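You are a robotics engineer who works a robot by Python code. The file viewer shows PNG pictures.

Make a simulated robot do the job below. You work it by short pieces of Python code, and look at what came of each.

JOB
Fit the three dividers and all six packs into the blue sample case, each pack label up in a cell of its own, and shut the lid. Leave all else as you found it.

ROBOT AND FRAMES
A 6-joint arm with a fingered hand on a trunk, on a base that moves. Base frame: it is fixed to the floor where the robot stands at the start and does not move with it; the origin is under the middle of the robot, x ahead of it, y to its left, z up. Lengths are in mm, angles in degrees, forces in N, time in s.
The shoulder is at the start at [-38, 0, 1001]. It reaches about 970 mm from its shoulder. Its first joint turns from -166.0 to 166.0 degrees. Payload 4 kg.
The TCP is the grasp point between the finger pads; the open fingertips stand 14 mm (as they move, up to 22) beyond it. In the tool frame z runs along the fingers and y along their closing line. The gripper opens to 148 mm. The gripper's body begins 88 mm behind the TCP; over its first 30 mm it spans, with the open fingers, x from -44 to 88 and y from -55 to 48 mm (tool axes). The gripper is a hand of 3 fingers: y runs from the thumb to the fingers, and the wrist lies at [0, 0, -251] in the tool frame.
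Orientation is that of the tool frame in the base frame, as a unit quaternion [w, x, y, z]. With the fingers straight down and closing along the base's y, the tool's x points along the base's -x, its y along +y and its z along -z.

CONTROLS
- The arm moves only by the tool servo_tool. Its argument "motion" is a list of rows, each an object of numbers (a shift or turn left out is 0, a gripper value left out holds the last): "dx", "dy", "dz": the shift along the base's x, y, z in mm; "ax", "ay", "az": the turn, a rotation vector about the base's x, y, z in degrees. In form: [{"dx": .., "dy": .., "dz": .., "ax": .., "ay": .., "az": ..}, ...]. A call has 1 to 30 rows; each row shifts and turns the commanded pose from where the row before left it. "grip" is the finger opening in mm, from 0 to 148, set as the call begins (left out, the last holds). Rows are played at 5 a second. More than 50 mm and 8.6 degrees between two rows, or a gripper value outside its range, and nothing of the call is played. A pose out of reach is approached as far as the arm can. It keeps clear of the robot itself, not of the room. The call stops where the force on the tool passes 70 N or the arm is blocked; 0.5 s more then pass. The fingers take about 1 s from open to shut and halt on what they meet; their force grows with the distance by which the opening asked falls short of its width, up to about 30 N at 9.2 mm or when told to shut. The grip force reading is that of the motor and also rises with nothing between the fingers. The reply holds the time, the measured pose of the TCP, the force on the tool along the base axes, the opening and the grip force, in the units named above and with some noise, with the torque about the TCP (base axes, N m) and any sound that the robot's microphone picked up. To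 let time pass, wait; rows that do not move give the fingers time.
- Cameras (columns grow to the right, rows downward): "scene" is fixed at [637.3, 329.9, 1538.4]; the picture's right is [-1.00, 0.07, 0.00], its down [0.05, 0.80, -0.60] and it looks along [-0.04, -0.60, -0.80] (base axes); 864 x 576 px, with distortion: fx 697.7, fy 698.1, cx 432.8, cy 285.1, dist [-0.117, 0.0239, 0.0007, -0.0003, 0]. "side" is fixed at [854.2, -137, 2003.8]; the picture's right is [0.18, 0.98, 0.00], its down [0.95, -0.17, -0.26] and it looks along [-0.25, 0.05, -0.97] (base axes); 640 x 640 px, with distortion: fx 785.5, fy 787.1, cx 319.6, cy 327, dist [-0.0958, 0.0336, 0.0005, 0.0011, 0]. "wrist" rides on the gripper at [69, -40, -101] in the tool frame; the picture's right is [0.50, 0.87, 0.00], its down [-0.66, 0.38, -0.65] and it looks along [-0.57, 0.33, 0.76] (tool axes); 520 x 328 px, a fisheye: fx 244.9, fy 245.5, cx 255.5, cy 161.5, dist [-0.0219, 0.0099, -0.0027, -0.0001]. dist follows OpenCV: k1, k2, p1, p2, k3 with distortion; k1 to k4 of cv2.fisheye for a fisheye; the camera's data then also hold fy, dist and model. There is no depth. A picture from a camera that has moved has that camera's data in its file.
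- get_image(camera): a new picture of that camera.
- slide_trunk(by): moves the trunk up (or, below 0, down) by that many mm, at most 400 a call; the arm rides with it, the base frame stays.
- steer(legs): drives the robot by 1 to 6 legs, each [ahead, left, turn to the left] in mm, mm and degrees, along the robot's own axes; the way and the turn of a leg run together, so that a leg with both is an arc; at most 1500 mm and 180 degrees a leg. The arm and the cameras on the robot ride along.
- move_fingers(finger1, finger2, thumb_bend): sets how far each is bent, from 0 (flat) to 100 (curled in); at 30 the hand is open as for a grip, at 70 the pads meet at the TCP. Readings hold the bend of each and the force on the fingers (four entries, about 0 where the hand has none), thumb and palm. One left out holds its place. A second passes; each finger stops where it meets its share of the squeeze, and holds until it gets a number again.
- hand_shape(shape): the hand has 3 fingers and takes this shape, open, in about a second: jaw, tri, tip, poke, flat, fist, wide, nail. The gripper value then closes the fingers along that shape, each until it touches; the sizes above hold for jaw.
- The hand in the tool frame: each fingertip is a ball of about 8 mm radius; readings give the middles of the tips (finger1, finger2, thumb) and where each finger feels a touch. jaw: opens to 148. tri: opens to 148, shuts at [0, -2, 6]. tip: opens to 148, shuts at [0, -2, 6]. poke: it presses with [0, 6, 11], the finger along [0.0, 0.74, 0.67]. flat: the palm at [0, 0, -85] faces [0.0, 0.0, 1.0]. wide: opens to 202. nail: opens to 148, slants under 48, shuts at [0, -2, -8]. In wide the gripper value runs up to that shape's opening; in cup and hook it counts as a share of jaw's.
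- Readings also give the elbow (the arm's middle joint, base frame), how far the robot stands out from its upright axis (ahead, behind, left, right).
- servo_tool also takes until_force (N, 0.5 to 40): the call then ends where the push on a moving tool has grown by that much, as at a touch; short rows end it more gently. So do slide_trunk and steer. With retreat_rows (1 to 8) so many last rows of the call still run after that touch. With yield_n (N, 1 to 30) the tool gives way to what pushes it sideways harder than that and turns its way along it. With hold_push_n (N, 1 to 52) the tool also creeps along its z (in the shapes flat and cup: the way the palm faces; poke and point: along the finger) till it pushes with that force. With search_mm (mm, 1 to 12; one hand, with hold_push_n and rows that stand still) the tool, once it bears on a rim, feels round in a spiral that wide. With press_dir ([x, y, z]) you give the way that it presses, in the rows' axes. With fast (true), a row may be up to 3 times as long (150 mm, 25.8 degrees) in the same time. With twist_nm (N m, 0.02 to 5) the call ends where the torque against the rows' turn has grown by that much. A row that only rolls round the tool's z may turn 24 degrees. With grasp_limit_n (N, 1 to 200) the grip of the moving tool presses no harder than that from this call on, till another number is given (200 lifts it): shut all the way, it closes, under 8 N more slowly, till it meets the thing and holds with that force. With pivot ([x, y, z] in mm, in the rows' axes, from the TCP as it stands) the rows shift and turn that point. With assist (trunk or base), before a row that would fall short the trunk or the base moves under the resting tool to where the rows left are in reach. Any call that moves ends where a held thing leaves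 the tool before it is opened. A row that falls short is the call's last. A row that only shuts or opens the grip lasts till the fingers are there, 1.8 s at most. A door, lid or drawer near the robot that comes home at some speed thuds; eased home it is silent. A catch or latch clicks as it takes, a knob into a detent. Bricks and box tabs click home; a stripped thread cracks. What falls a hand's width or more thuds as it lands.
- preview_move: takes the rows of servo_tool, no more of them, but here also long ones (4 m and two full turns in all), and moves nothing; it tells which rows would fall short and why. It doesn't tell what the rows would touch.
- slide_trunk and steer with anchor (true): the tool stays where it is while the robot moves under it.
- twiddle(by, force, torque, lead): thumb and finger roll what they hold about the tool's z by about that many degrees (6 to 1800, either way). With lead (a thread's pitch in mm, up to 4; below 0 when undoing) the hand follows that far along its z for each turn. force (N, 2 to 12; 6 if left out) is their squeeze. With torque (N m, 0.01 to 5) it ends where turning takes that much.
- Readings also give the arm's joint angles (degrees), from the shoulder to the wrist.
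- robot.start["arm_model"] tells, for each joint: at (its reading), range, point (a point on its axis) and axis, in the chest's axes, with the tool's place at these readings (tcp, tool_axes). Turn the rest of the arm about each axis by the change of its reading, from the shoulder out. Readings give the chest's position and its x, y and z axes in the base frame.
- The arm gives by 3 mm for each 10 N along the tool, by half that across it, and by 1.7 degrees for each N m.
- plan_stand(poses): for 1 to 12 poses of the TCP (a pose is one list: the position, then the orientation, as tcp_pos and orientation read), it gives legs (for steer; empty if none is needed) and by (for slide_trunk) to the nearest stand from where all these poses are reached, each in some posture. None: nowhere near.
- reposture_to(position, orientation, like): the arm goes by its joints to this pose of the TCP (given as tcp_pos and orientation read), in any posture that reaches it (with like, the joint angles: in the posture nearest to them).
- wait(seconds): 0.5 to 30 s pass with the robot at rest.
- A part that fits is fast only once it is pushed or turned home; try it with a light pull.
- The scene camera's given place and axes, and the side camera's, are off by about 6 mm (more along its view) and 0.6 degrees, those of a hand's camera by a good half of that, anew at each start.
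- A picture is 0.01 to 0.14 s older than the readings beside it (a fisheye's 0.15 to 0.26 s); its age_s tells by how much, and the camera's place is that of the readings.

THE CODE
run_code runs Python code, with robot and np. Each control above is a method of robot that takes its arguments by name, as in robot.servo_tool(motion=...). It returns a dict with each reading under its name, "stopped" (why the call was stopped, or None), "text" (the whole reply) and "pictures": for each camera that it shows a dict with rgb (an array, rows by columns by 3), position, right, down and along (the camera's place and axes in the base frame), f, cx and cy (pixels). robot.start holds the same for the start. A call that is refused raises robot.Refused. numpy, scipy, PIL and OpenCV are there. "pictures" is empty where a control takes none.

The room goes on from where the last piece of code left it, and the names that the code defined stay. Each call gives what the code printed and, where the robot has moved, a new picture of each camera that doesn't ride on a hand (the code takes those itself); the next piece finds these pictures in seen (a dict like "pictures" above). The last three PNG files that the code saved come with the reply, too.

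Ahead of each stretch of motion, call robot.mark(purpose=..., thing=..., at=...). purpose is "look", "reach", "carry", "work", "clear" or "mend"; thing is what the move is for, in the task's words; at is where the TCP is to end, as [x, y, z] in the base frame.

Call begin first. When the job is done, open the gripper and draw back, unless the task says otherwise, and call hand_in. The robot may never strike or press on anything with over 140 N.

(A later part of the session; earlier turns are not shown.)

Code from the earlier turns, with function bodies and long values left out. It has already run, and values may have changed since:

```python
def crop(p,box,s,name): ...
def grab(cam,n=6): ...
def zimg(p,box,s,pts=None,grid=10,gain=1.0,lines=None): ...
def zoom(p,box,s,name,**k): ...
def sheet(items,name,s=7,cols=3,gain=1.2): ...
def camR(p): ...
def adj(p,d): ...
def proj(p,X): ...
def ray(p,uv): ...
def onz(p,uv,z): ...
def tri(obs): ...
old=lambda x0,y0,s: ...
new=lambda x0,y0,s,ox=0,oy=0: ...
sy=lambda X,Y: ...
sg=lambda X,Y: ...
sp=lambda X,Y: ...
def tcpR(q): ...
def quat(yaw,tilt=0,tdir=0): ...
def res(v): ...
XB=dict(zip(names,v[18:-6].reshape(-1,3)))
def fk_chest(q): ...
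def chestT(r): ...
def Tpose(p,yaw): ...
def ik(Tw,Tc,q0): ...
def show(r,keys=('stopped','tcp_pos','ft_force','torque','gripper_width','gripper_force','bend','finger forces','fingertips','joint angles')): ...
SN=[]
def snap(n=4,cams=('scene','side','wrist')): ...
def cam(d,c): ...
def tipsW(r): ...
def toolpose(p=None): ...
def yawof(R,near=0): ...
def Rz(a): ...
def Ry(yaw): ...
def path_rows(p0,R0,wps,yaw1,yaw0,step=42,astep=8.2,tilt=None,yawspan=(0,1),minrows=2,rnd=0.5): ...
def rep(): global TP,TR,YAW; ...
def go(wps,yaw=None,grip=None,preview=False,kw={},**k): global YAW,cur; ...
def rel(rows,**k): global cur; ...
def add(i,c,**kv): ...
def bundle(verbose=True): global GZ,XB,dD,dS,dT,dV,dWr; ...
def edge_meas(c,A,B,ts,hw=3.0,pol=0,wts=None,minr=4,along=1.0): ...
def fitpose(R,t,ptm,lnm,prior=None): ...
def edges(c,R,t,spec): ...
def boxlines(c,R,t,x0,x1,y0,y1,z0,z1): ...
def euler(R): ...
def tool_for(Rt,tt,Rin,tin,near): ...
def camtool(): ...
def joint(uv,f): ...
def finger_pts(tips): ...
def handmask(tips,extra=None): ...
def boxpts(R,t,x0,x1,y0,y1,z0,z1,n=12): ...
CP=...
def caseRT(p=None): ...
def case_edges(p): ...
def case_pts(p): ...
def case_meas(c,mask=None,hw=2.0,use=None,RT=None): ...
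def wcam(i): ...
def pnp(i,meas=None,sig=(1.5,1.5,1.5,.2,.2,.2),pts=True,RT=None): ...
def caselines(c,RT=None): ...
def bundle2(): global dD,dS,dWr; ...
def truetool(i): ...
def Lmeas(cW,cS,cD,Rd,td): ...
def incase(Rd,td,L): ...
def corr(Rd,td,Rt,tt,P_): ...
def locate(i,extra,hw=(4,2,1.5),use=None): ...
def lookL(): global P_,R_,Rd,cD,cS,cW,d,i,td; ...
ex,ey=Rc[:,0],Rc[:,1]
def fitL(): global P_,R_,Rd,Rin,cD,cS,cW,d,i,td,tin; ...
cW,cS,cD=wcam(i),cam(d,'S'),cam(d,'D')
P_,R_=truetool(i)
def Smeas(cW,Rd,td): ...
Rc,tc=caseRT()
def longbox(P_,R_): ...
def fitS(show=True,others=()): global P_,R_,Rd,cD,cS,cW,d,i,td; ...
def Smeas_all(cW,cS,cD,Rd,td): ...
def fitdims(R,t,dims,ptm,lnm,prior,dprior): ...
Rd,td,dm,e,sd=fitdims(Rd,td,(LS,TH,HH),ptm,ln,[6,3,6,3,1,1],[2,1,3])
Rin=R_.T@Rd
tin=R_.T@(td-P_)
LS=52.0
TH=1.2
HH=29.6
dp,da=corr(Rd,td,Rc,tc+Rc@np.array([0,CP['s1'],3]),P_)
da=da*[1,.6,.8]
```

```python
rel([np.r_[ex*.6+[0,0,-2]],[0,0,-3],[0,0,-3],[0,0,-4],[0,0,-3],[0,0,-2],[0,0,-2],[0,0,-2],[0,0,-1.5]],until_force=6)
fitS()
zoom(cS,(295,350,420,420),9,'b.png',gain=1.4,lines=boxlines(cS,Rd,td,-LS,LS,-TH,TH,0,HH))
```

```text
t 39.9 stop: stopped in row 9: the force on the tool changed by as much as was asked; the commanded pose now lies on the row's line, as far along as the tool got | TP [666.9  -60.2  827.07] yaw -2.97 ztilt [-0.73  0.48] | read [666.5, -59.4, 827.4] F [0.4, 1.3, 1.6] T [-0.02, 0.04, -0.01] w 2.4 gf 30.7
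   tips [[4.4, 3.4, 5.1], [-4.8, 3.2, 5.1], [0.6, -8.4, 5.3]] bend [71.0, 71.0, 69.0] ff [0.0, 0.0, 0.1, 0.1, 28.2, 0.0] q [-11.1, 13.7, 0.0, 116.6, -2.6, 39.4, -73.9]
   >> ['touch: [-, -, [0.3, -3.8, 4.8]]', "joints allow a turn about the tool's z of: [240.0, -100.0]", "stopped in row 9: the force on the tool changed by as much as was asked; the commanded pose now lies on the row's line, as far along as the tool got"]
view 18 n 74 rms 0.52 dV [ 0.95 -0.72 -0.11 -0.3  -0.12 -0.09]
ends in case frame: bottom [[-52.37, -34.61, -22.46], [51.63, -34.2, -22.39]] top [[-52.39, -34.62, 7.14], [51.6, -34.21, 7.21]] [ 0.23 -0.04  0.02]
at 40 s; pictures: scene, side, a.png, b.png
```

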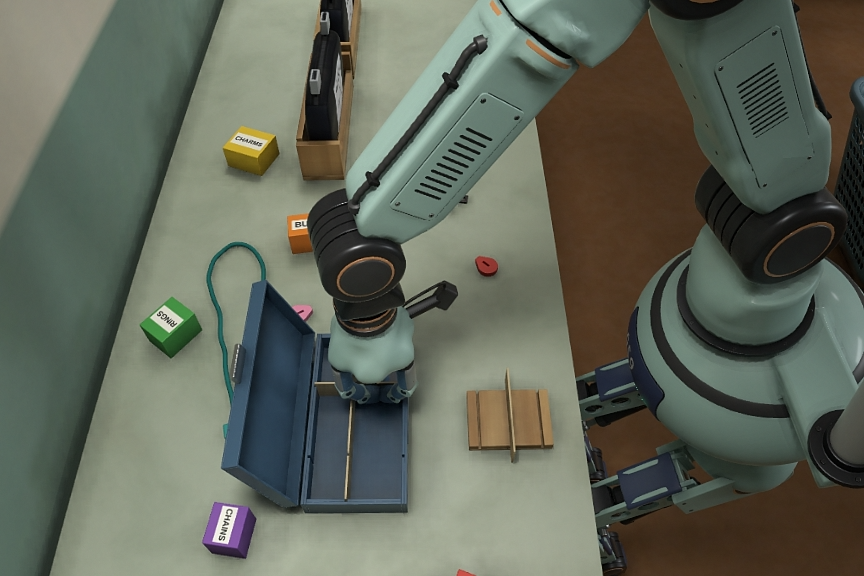

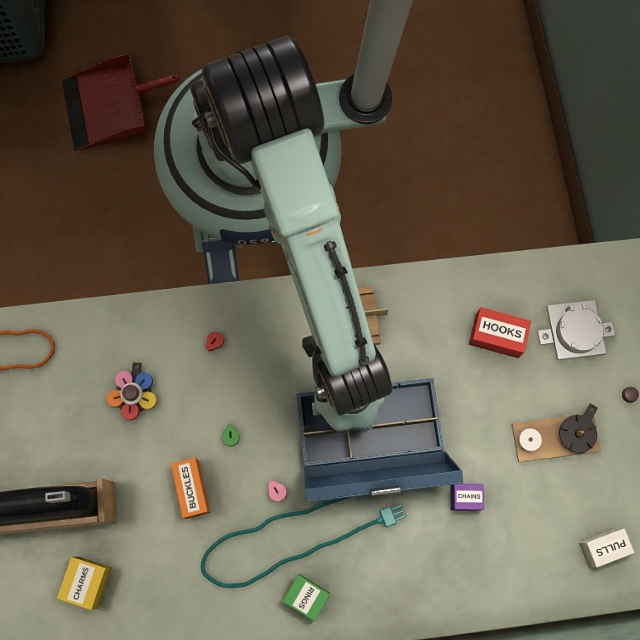

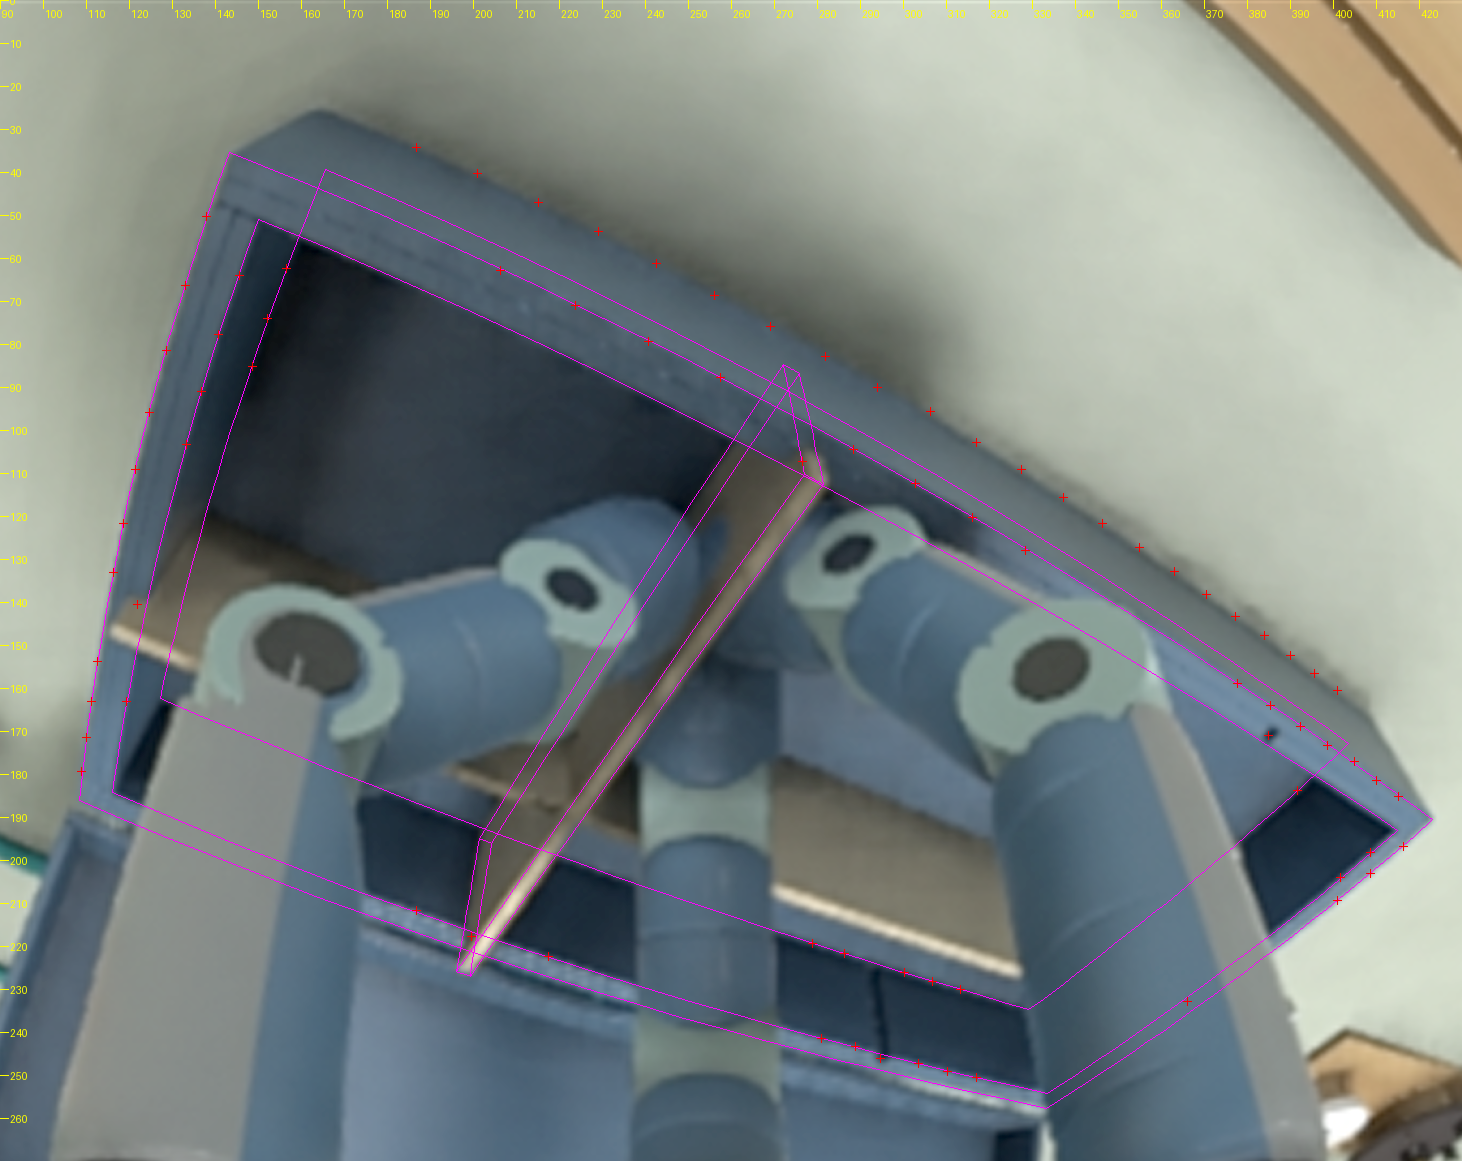

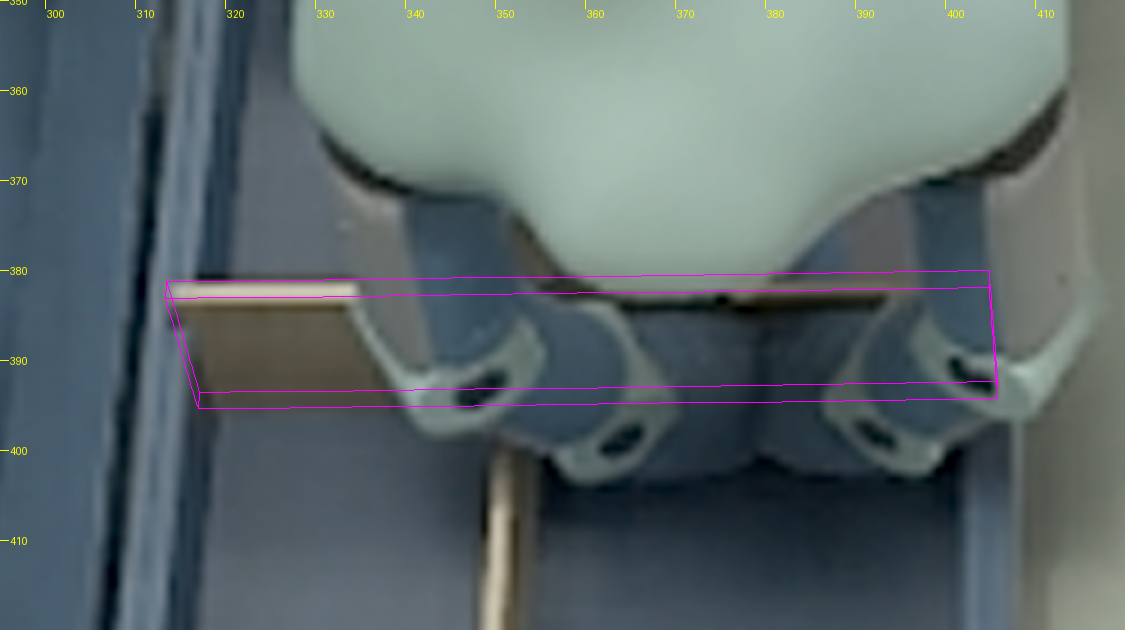

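```python
RinS,tinS=Rin.copy(),tin.copy()
robot.mark(purpose='clear',thing='first short divider',at=[667,-60,875])
rel([[0,0,0],[0,0,0]],grip=11)
rel([[0,0,5],[0,0,12]])
Am=(XB['A_m']+XB['A_p'])/2; yA=86.7
gA=Am+Ry(yA)@np.array([22.5,2.4,0]); gA[2]=828
preA=gA+[0,0,26]
robot.mark(purpose='reach',thing='second short divider',at=[float(x) for x in preA])
go([TP+[0,0,32],[preA[0]+10,preA[1],878],preA],yaw=yA,grip=19,yawspan=(0.08,0.92))
d=snap(5); i=len(SN)-1; dV[i]=np.zeros(6); cW=wcam(i)
RA=Rz(86.7); tA=np.array([Am[0],Am[1],831.3-HH])
zoom(cW,(150,30,350,230),6,'a.png',gain=1.4,lines=boxlines(cW,RA,tA,-LS,LS,-TH,TH,0,HH))
zoom(d['S'],(290,320,425,520),6,'b.png',gain=1.4)
```

```text
t 41.1 stop: None | TP [666.08 -59.   827.75] yaw -3.06 ztilt [-0.72  0.43] | read [666.0, -59.6, 827.4] F [-0.57, 0.27, 1.36] T [0.01, 0.0, 0.03] w 9.0 gf 0.0
   tips [[8.6, 6.6, 5.0], [-6.7, 4.5, 5.6], [0.0, -11.7, 5.5]] bend [70.0, 70.0, 67.0] ff [0.6, 3.2, 0.0, 0.0, 0.6, 0.0] q [-11.0, 13.7, 0.0, 116.7, -2.5, 39.3, -74.0]
   >> ['touch: [[27.5, 14.2, -1.6], [-31.0, 13.6, -8.9], [0.2, -4.0, 5.2]]', "joints allow a turn about the tool's z of: [240.0, -100.0]"]
t 42.0 stop: None | TP [665.56 -60.08 845.05] yaw -2.92 ztilt [-0.68  0.52] | read [665.9, -59.5, 845.4] F [0.5, -0.5, -0.5] T [-0.02, 0.03, 0.02] w 8.9 gf 0.0
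   tips [[8.2, 5.3, 5.2], [-8.7, 5.7, 5.3], [0.0, -11.7, 5.5]] bend [70.0, 69.0, 67.0] ff [0.4, 0.2, 0.0, 0.1, 0.6, 0.0] q [-11.2, 11.8, 0.0, 116.1, -2.5, 41.8, -73.9]
   >> ['touch: [[8.1, -1.9, 4.8], -, [-0.1, -4.1, 4.3]]', "joints allow a turn about the tool's z of: [240.0, -100.0]"]
t 45.3 stop: None | TP [517.53 -39.48 853.1 ] yaw 86.22 ztilt [-0.08  0.08] | read [518.0, -39.9, 853.2] F [-0.1, -0.3, 0.1] T [0.01, 0.01, 0.02] w 19.1 gf 0.0
   tips [[14.9, 7.9, 6.0], [-15.1, 7.8, 6.6], [0.0, -17.8, 5.8]] bend [65.0, 65.0, 65.0] ff [0.0, 0.0, 0.0, 0.0, 0.0, 0.0] q [-21.8, -5.5, 0.0, 141.1, -7.4, 34.1, -148.6]
   >> ["joints allow a turn about the tool's z of: [320.0, -20.0]"]
at 45 s; pictures: scene, side, a.png, b.png
```

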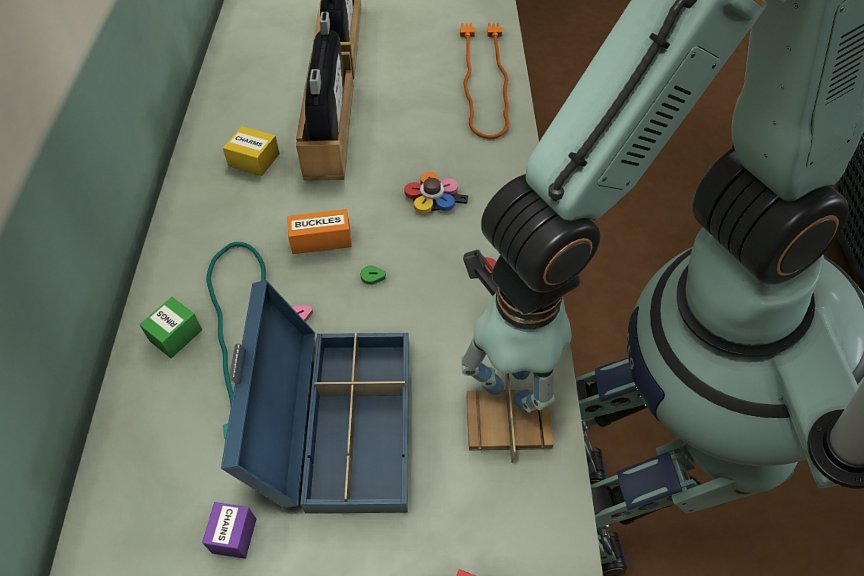

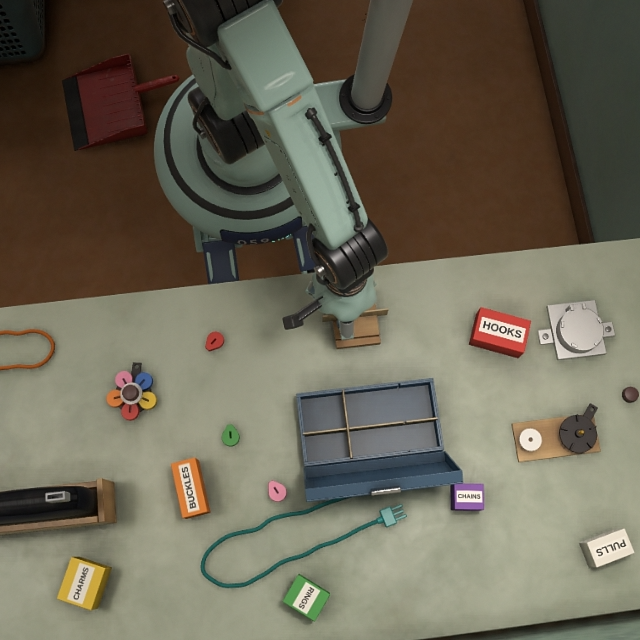

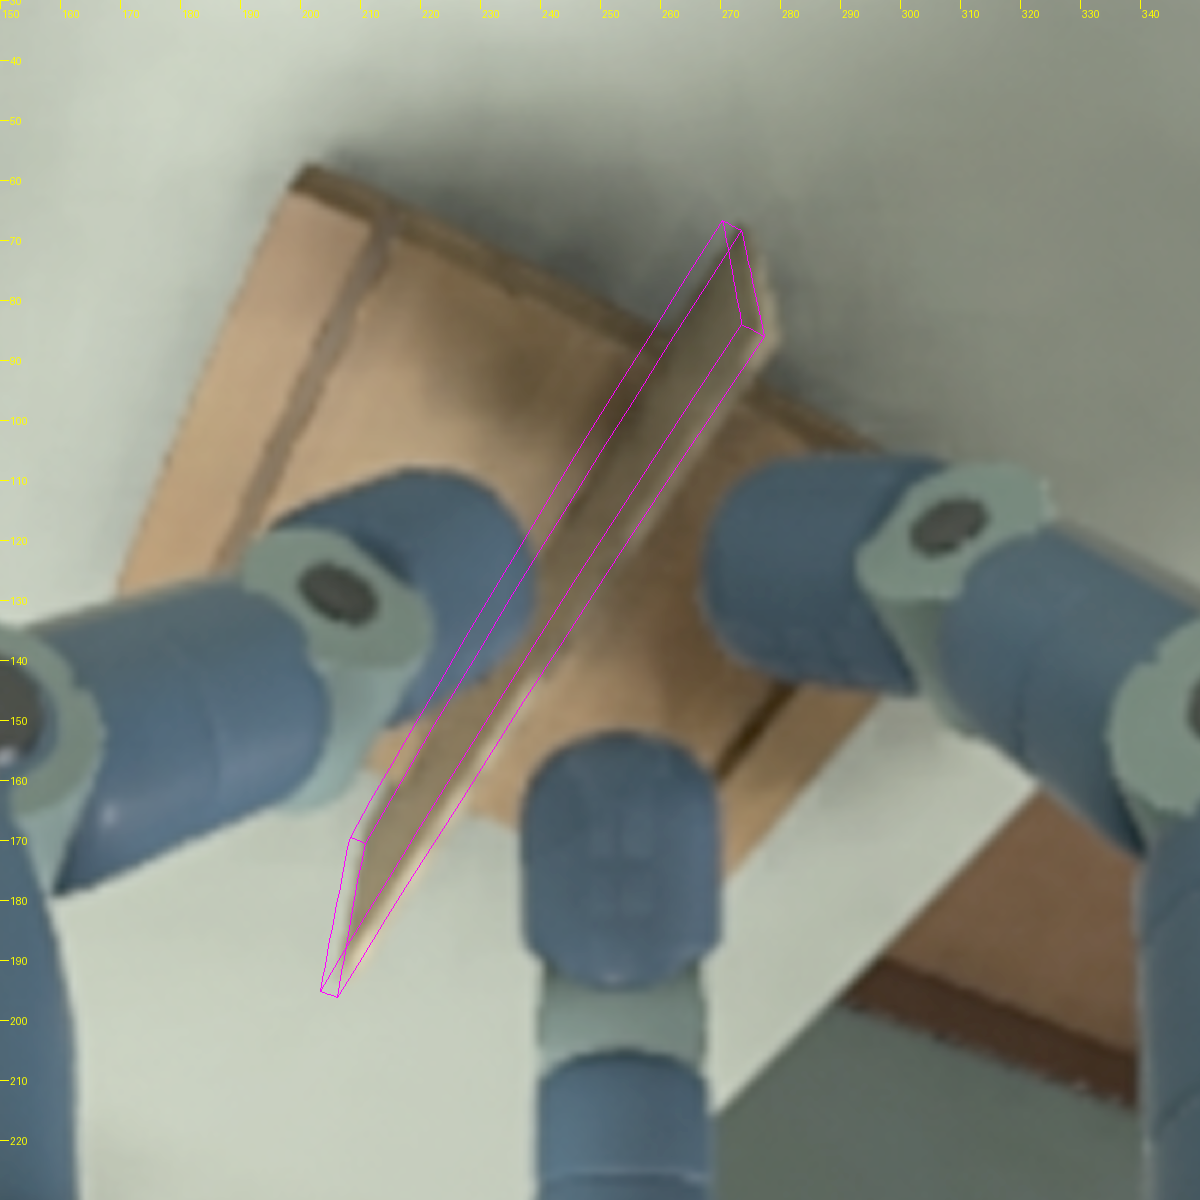

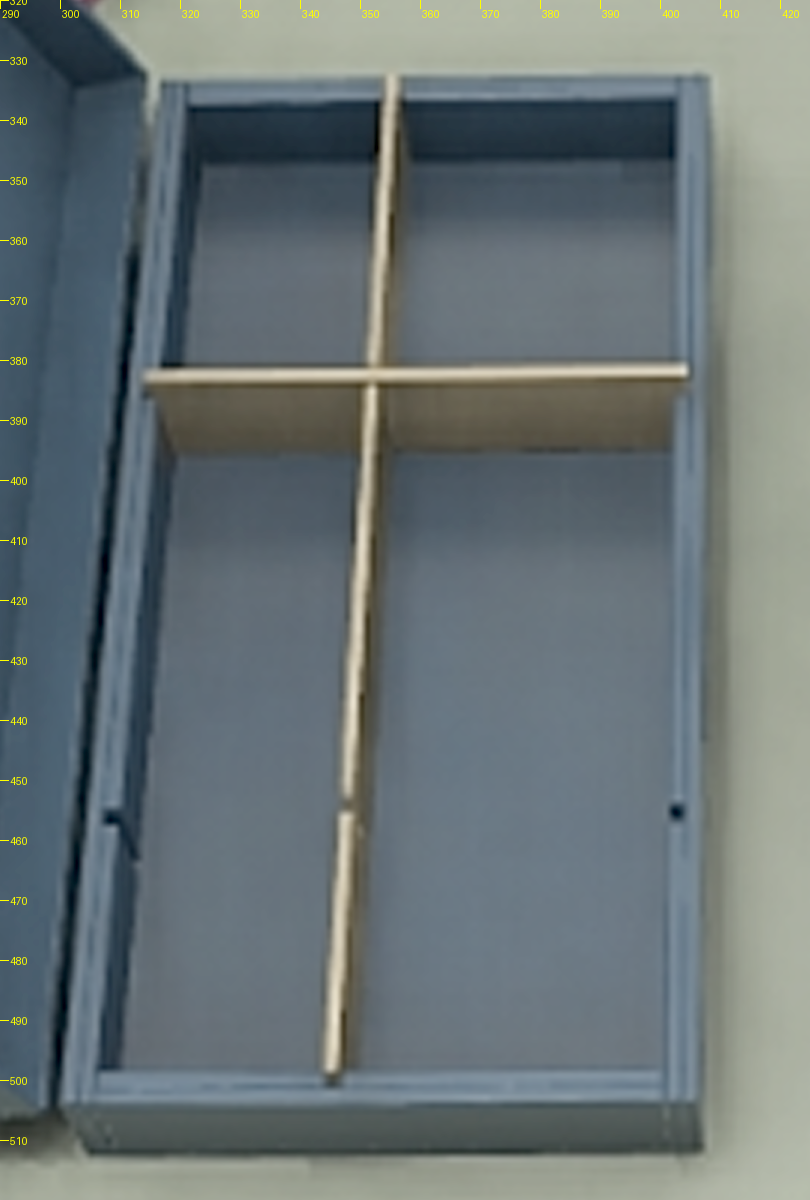

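```python
gA2=gA+Ry(yA)@np.array([0,1.2,0]); gA2[2]=830
robot.mark(purpose='reach',thing='second short divider',at=[float(x) for x in gA2])
go([gA2],yaw=yA+.2,step=12)
rel([[0,0,0]]*3,grip=0)
robot.mark(purpose='carry',thing='second short divider',at=[float(x) for x in gA2+[0,0,42]])
rel([[0,0,4],[0,0,8],[0,0,12],[0,0,12],[0,0,6]])
d=snap(5); i=len(SN)-1; dV[i]=np.zeros(6); cW,cS,cD=wcam(i),cam(d,'S'),cam(d,'D'); P_,R_=truetool(i)
Rin,tin=RinS.copy(),tinS+[0,0,2]
Rd=R_@Rin; td=P_+R_@tin
zoom(cW,(180,60,310,240),7,'a.png',gain=1.5,lines=boxlines(cW,Rd,td,-LS,LS,-TH,TH,0,HH))
zoom(cS,(480,370,560,470),9,'b.png',gain=1.4,lines=boxlines(cS,Rd,td,-LS,LS,-TH,TH,0,HH))
```

```text
t 46.5 stop: None | TP [518.39 -42.04 830.57] yaw 86.76 ztilt [-0.11  0.12] | read [516.6, -42.0, 830.9] F [-0.6, 0.2, -0.9] T [-0.02, 0.0, 0.01] w 19.1 gf 0.2
   tips [[14.9, 7.9, 6.0], [-15.1, 7.8, 6.6], [0.0, -17.8, 5.8]] bend [65.0, 65.0, 65.0] ff [0.1, 0.0, 0.0, 0.1, 0.0, 0.0] q [-21.1, -2.1, 0.0, 142.6, -8.2, 29.2, -148.6]
   >> ["joints allow a turn about the tool's z of: [320.0, -20.0]"]
t 48.0 stop: None | TP [518.82 -42.11 830.65] yaw 86.75 ztilt [-0.05  0.13] | read [517.0, -42.1, 830.9] F [0.23, -0.02, 0.22] T [0.04, 0.02, 0.0] w 0.9 gf 30.1
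   tips [[5.7, 3.7, 5.2], [-5.0, 3.3, 5.2], [0.9, -8.6, 4.7]] bend [71.0, 71.0, 69.0] ff [0.0, 0.0, 0.0, 0.0, 29.4, 0.1] q [-21.1, -2.1, 0.0, 142.6, -8.3, 29.1, -148.6]
   >> ['touch: [-, -, [0.0, -2.8, 5.3]]', "joints allow a turn about the tool's z of: [320.0, -20.0]"]
t 49.4 stop: None | TP [516.68 -42.84 871.98] yaw 87.19 ztilt [-0.05  0.15] | read [515.4, -41.7, 872.9] F [0.1, 0.0, 0.4] T [-0.02, -0.05, -0.01] w 0.9 gf 30.3
   tips [[5.7, 3.7, 5.2], [-5.0, 3.3, 5.2], [0.9, -8.6, 4.7]] bend [71.0, 71.0, 69.0] ff [0.1, 0.0, 0.0, 0.0, 28.4, 0.0] q [-21.8, -8.6, 0.0, 140.3, -6.8, 37.9, -150.2]
   >> ['touch: [-, -, [-0.3, -3.1, 4.9]]', "joints allow a turn about the tool's z of: [320.0, -20.0]"]
at 49 s; pictures: scene, side, a.png, b.png
```

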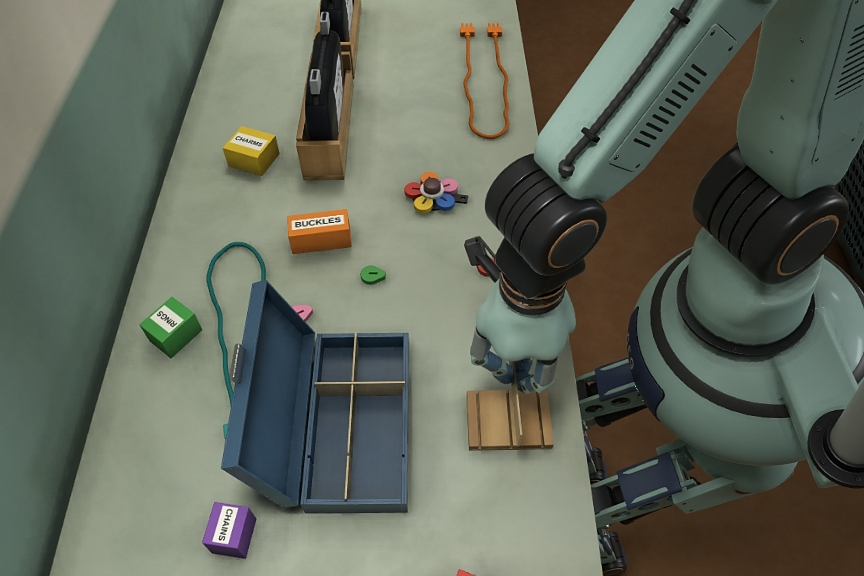

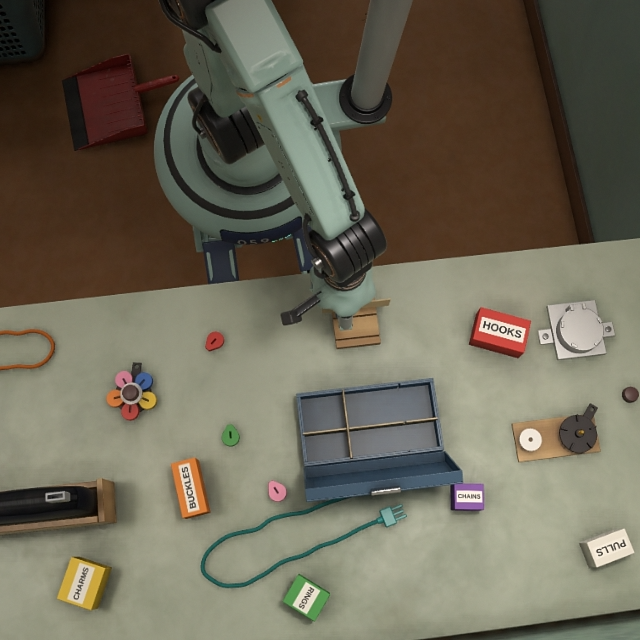

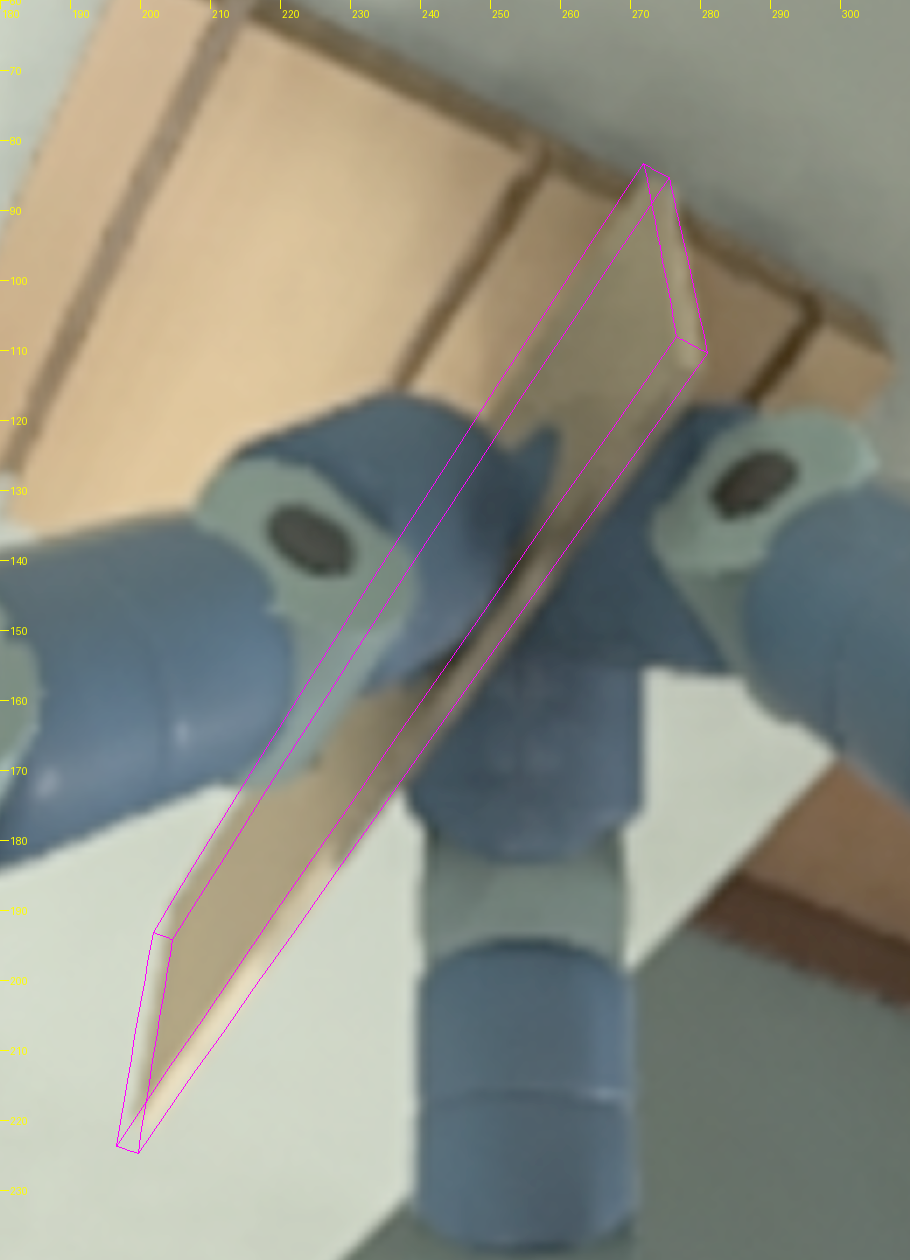

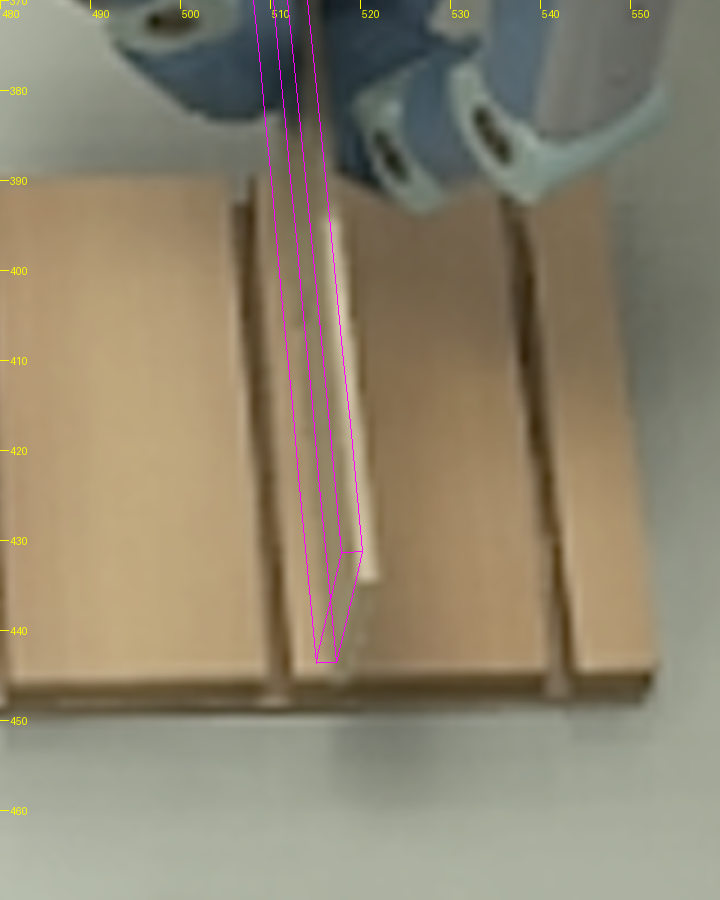

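```python
for it in range(3):
    ln=edges(cW,Rd,td,[((-LS,-TH,0),(LS,-TH,0),np.r_[np.linspace(.04,.22,5),np.linspace(.78,.96,6)],dict(hw=2.5,minr=3)),((-LS,TH,HH),(LS,TH,HH),np.linspace(.56,.96,9),dict(hw=1.5,minr=3)),
       ((LS,-TH,0),(LS,-TH,HH),np.linspace(.15,.85,6),dict(hw=2.5,minr=3)),((-LS,TH,0),(-LS,TH,HH),np.linspace(.2,.8,5),dict(hw=1.5,minr=3))])
    Rd,td,e,sd=fitpose(Rd,td,[],ln,prior=[1,.5,1,.5,.3,.3])
Rin=R_.T@Rd; tin=R_.T@(td-P_); print(e.round(1),tin.round(2),Rin.round(3))
p,y,tl=tool_for(Rc,tc+Rc@np.array([-.6,CP['s2'],10]),Rin,tin,0); print(p,y,tl)
robot.mark(purpose='carry',thing='second short divider',at=[float(x) for x in p])
go([[p[0]-20,p[1]-8,876],p],yaw=y,tilt=tl,yawspan=(0,0.92))
B1=boxpts(Rc,tc+Rc@np.array([0,CP['s1'],-23]),-52,52,-1.3,1.3,0,29.5)
fitS(others=[B1]); print(CP['s2'])
for it in range(2):
    ln=Smeas_all(cW,cS,cD,Rd,td); Rd,td,e,sd=fitpose(Rd,td,[],ln,prior=[1,.7,1,.5,.15,.3])
print(e.round(1),sd.round(2)); incase(Rd,td,LS); print((R_.T@(td-P_)).round(2),(R_.T@Rd).round(3))
zoom(cS,(290,415,420,485),10,'b.png',gain=1.4,lines=boxlines(cS,Rd,td,-LS,LS,-TH,TH,0,HH),pts=[m[1] for m in ln if m[0] is cS])
zoom(cW,(180,60,310,240),7,'c.png',gain=1.6,lines=boxlines(cW,Rd,td,-LS,LS,-TH,TH,0,HH),pts=[m[1] for m in ln if m[0] is cW])
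```

```text
[-0.  -1.2  0.4 -0.2 -0.   4.2  0.3  0.2  0.   0.3  0.2 -0.3 -0.1  0.   0.2  0.  -0.2 -0.2 -0.5 -0.4  0.  -0.3 -0.   0.3 -0.5  0.   0.   0.6  0.2  0.2 -0.5
 -0.4  0.5 -0.1] [-23.76  -1.09  29.11] [[-1.    -0.003 -0.011]
 [-0.004  1.     0.013]
 [ 0.011  0.013 -1.   ]]
[669.11468299  25.1517637  865.38654542] -3.192797826457501 [ 0.69258311 -0.6852463   0.00411108]
t 52.4 stop: None | TP [669.    25.64 866.75] yaw -3.49 ztilt [0.73 0.76] | read [668.1, 26.9, 865.2] F [-0.2, -0.8, 0.1] T [0.02, -0.02, -0.04] w 0.9 gf 29.9
   tips [[5.7, 3.7, 5.2], [-5.0, 3.3, 5.2], [0.9, -8.6, 4.7]] bend [71.0, 71.0, 69.0] ff [0.1, 0.0, 0.0, 0.0, 28.3, 0.1] q [-22.4, 12.6, 0.0, 111.1, -5.4, 45.1, -60.4]
   >> ['touch: [-, -, [0.0, -2.8, 4.7]]', "joints allow a turn about the tool's z of: [230.0, -110.0]"]
view 21 n 69 rms 0.5 dV [ 0.42 -1.83 -0.35 -0.09  0.09 -0.26]
ends in case frame: bottom [[-54.19, 52.47, 10.47], [49.8, 52.39, 10.78]] top [[-54.28, 52.46, 40.07], [49.71, 52.37, 40.38]] [-0.05 -0.17  0.03]
52.143844486953945
[-0.  -0.3 -0.3 -0.4  0.1  0.1  0.7  2.4 -0.   0.5 -0.1 -0.1 -0.1 -0.  -0.   0.1  0.1  0.1  0.  -0.6 -0.2 -0.8 -0.5 -0.1 -0.   0.7 -0.2  0.2  0.4  0.4  0.2
  0.   0.1  0.2  0.3 -0.1 -0.2 -0.5 -0.3  1.2  1.3  0.6 -1.8 -1.  -0.1 -0.3 -0.3 -0.  -0.1  0.2 -0.1  0.   0.2  0.2  0.5  0.2] [0.2  0.09 0.21 0.25 0.16 0.11]
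ends in case frame: bottom [[-54.84, 51.75, 12.35], [49.16, 52.05, 12.45]] top [[-54.87, 51.66, 41.95], [49.13, 51.95, 42.05]] [ 0.16 -0.05  0.18]
[-23.14  -1.59  27.32] [[-1.     0.    -0.013]
 [ 0.     1.     0.01 ]
 [ 0.013  0.01  -1.   ]]
at 52 s; pictures: scene, side, a.png, b.png, c.png
```

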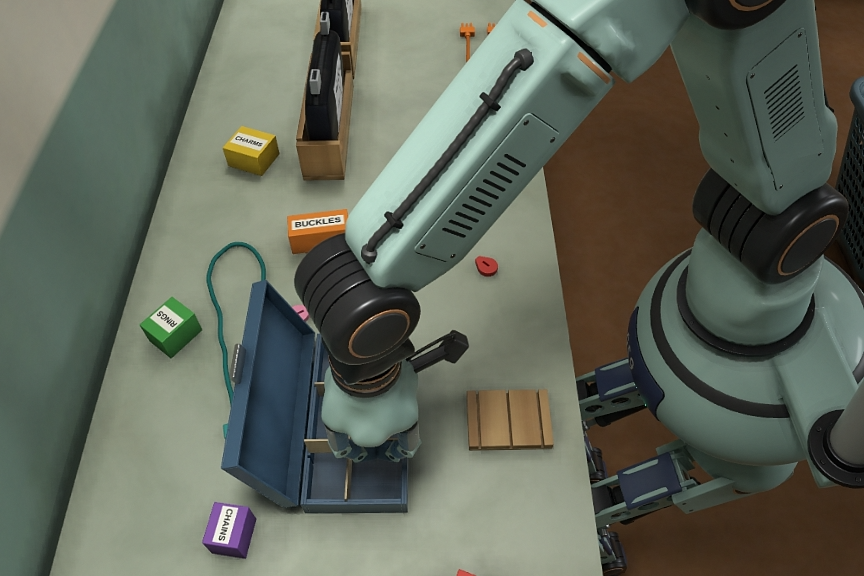

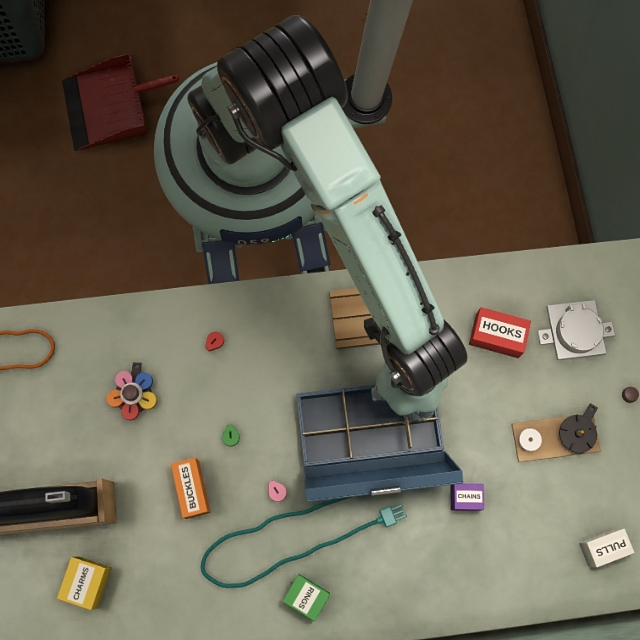

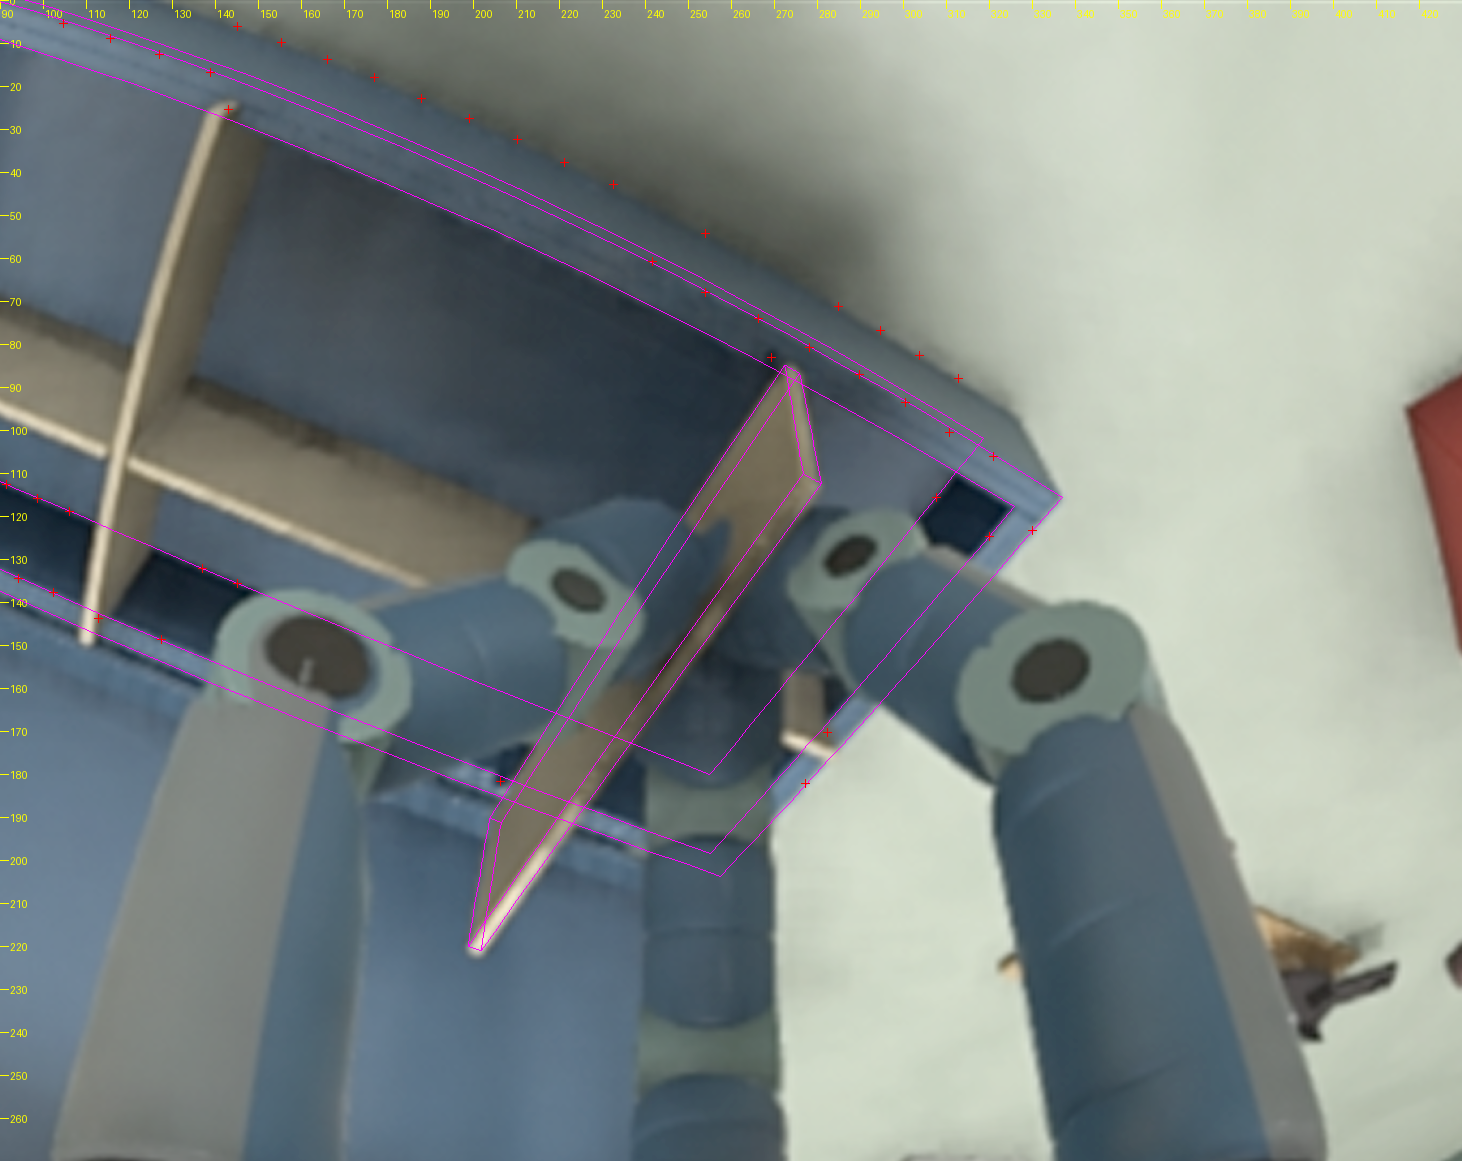

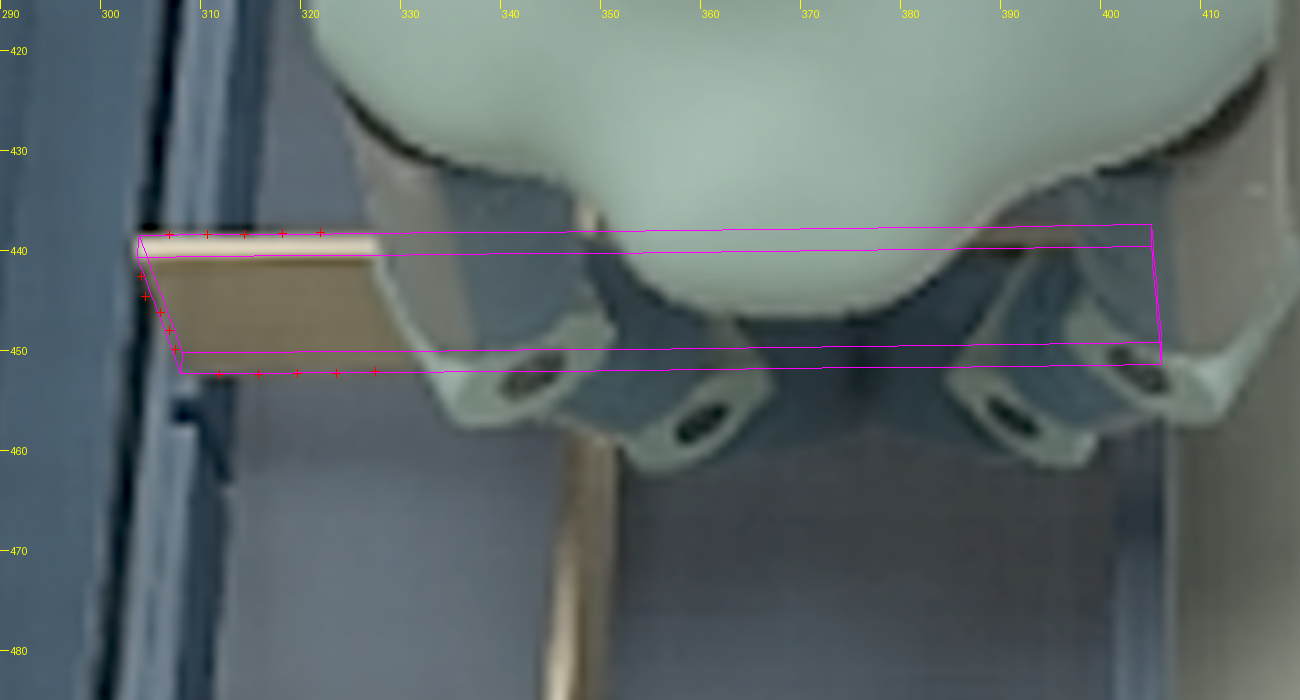

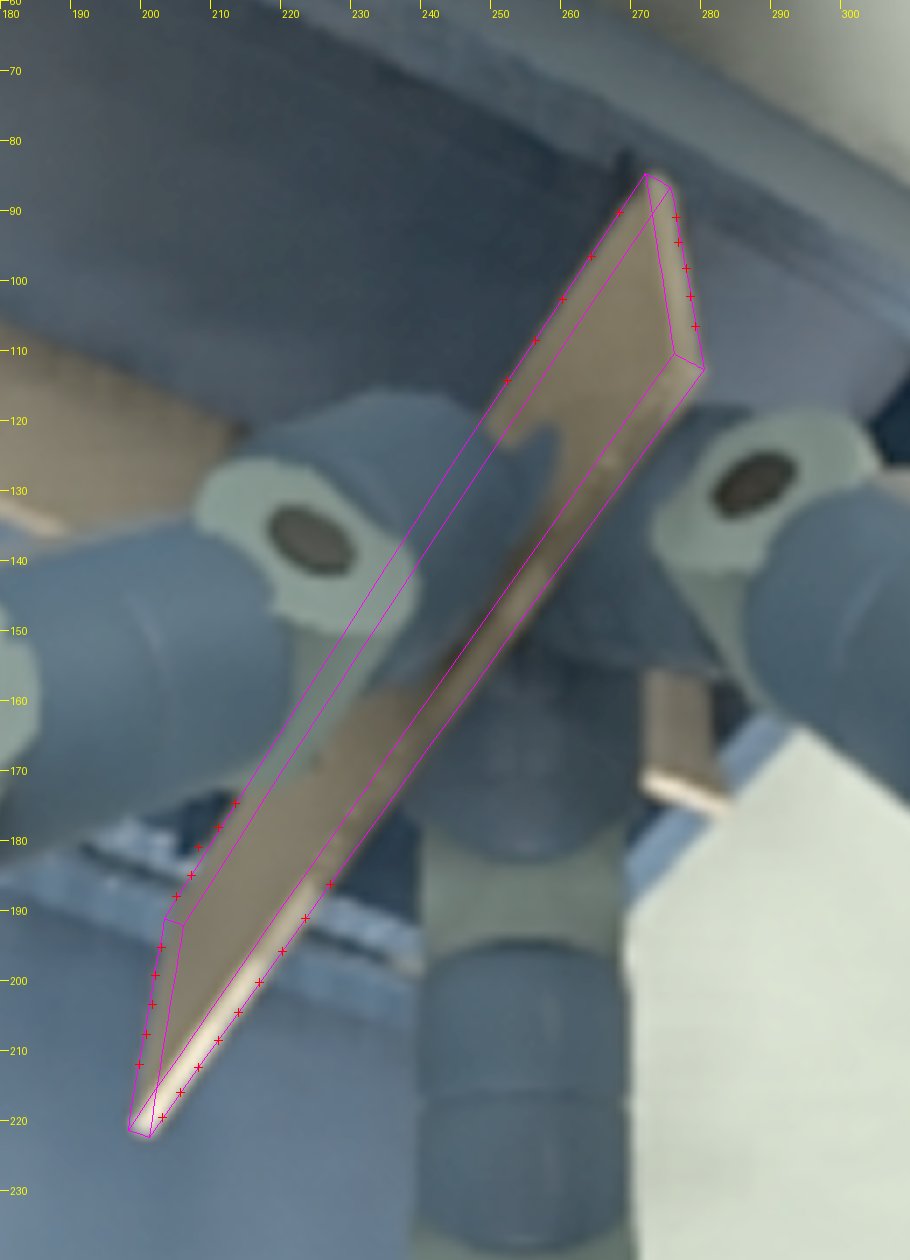

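```python
Rin=R_.T@Rd; tin=R_.T@(td-P_)
dp=ex*2.45+ey*.1+np.array([0,0,-9.8])
robot.mark(purpose='carry',thing='second short divider',at=[float(x) for x in P_+dp+[0,0,-26]])
rel([dp*[.7,.7,.45],dp*[.3,.3,.35],[0,0,dp[2]*.2],[0,0,0]],until_force=3)
fitS(others=[B1])
zoom(cS,(290,415,420,485),10,'b.png',gain=1.4,lines=boxlines(cS,Rd,td,-LS,LS,-TH,TH,0,HH))
```

```text
t 53.4 stop: None | TP [672.39  25.6  856.74] yaw -3.43 ztilt [0.86 0.81] | read [671.0, 25.9, 857.0] F [-0.2, -0.4, 0.8] T [-0.01, 0.0, 0.01] w 0.9 gf 29.7
   tips [[5.7, 3.7, 5.2], [-5.0, 3.3, 5.2], [0.9, -8.6, 4.7]] bend [71.0, 71.0, 69.0] ff [0.1, 0.1, 0.1, 0.1, 28.3, 0.1] q [-22.2, 13.7, 0.0, 111.1, -5.5, 43.9, -60.6]
   >> ['touch: [-, -, [-0.3, -3.3, 5.6]]', "joints allow a turn about the tool's z of: [230.0, -110.0]"]
view 22 n 71 rms 0.49 dV [ 0.1  -1.39 -0.2  -0.12 -0.05  0.03]
ends in case frame: bottom [[-50.69, 51.81, 2.51], [53.31, 51.65, 2.8]] top [[-50.78, 51.64, 32.11], [53.22, 51.48, 32.4]] [-0.09 -0.16  0.33]
at 53 s; pictures: scene, side, a.png, b.png
```

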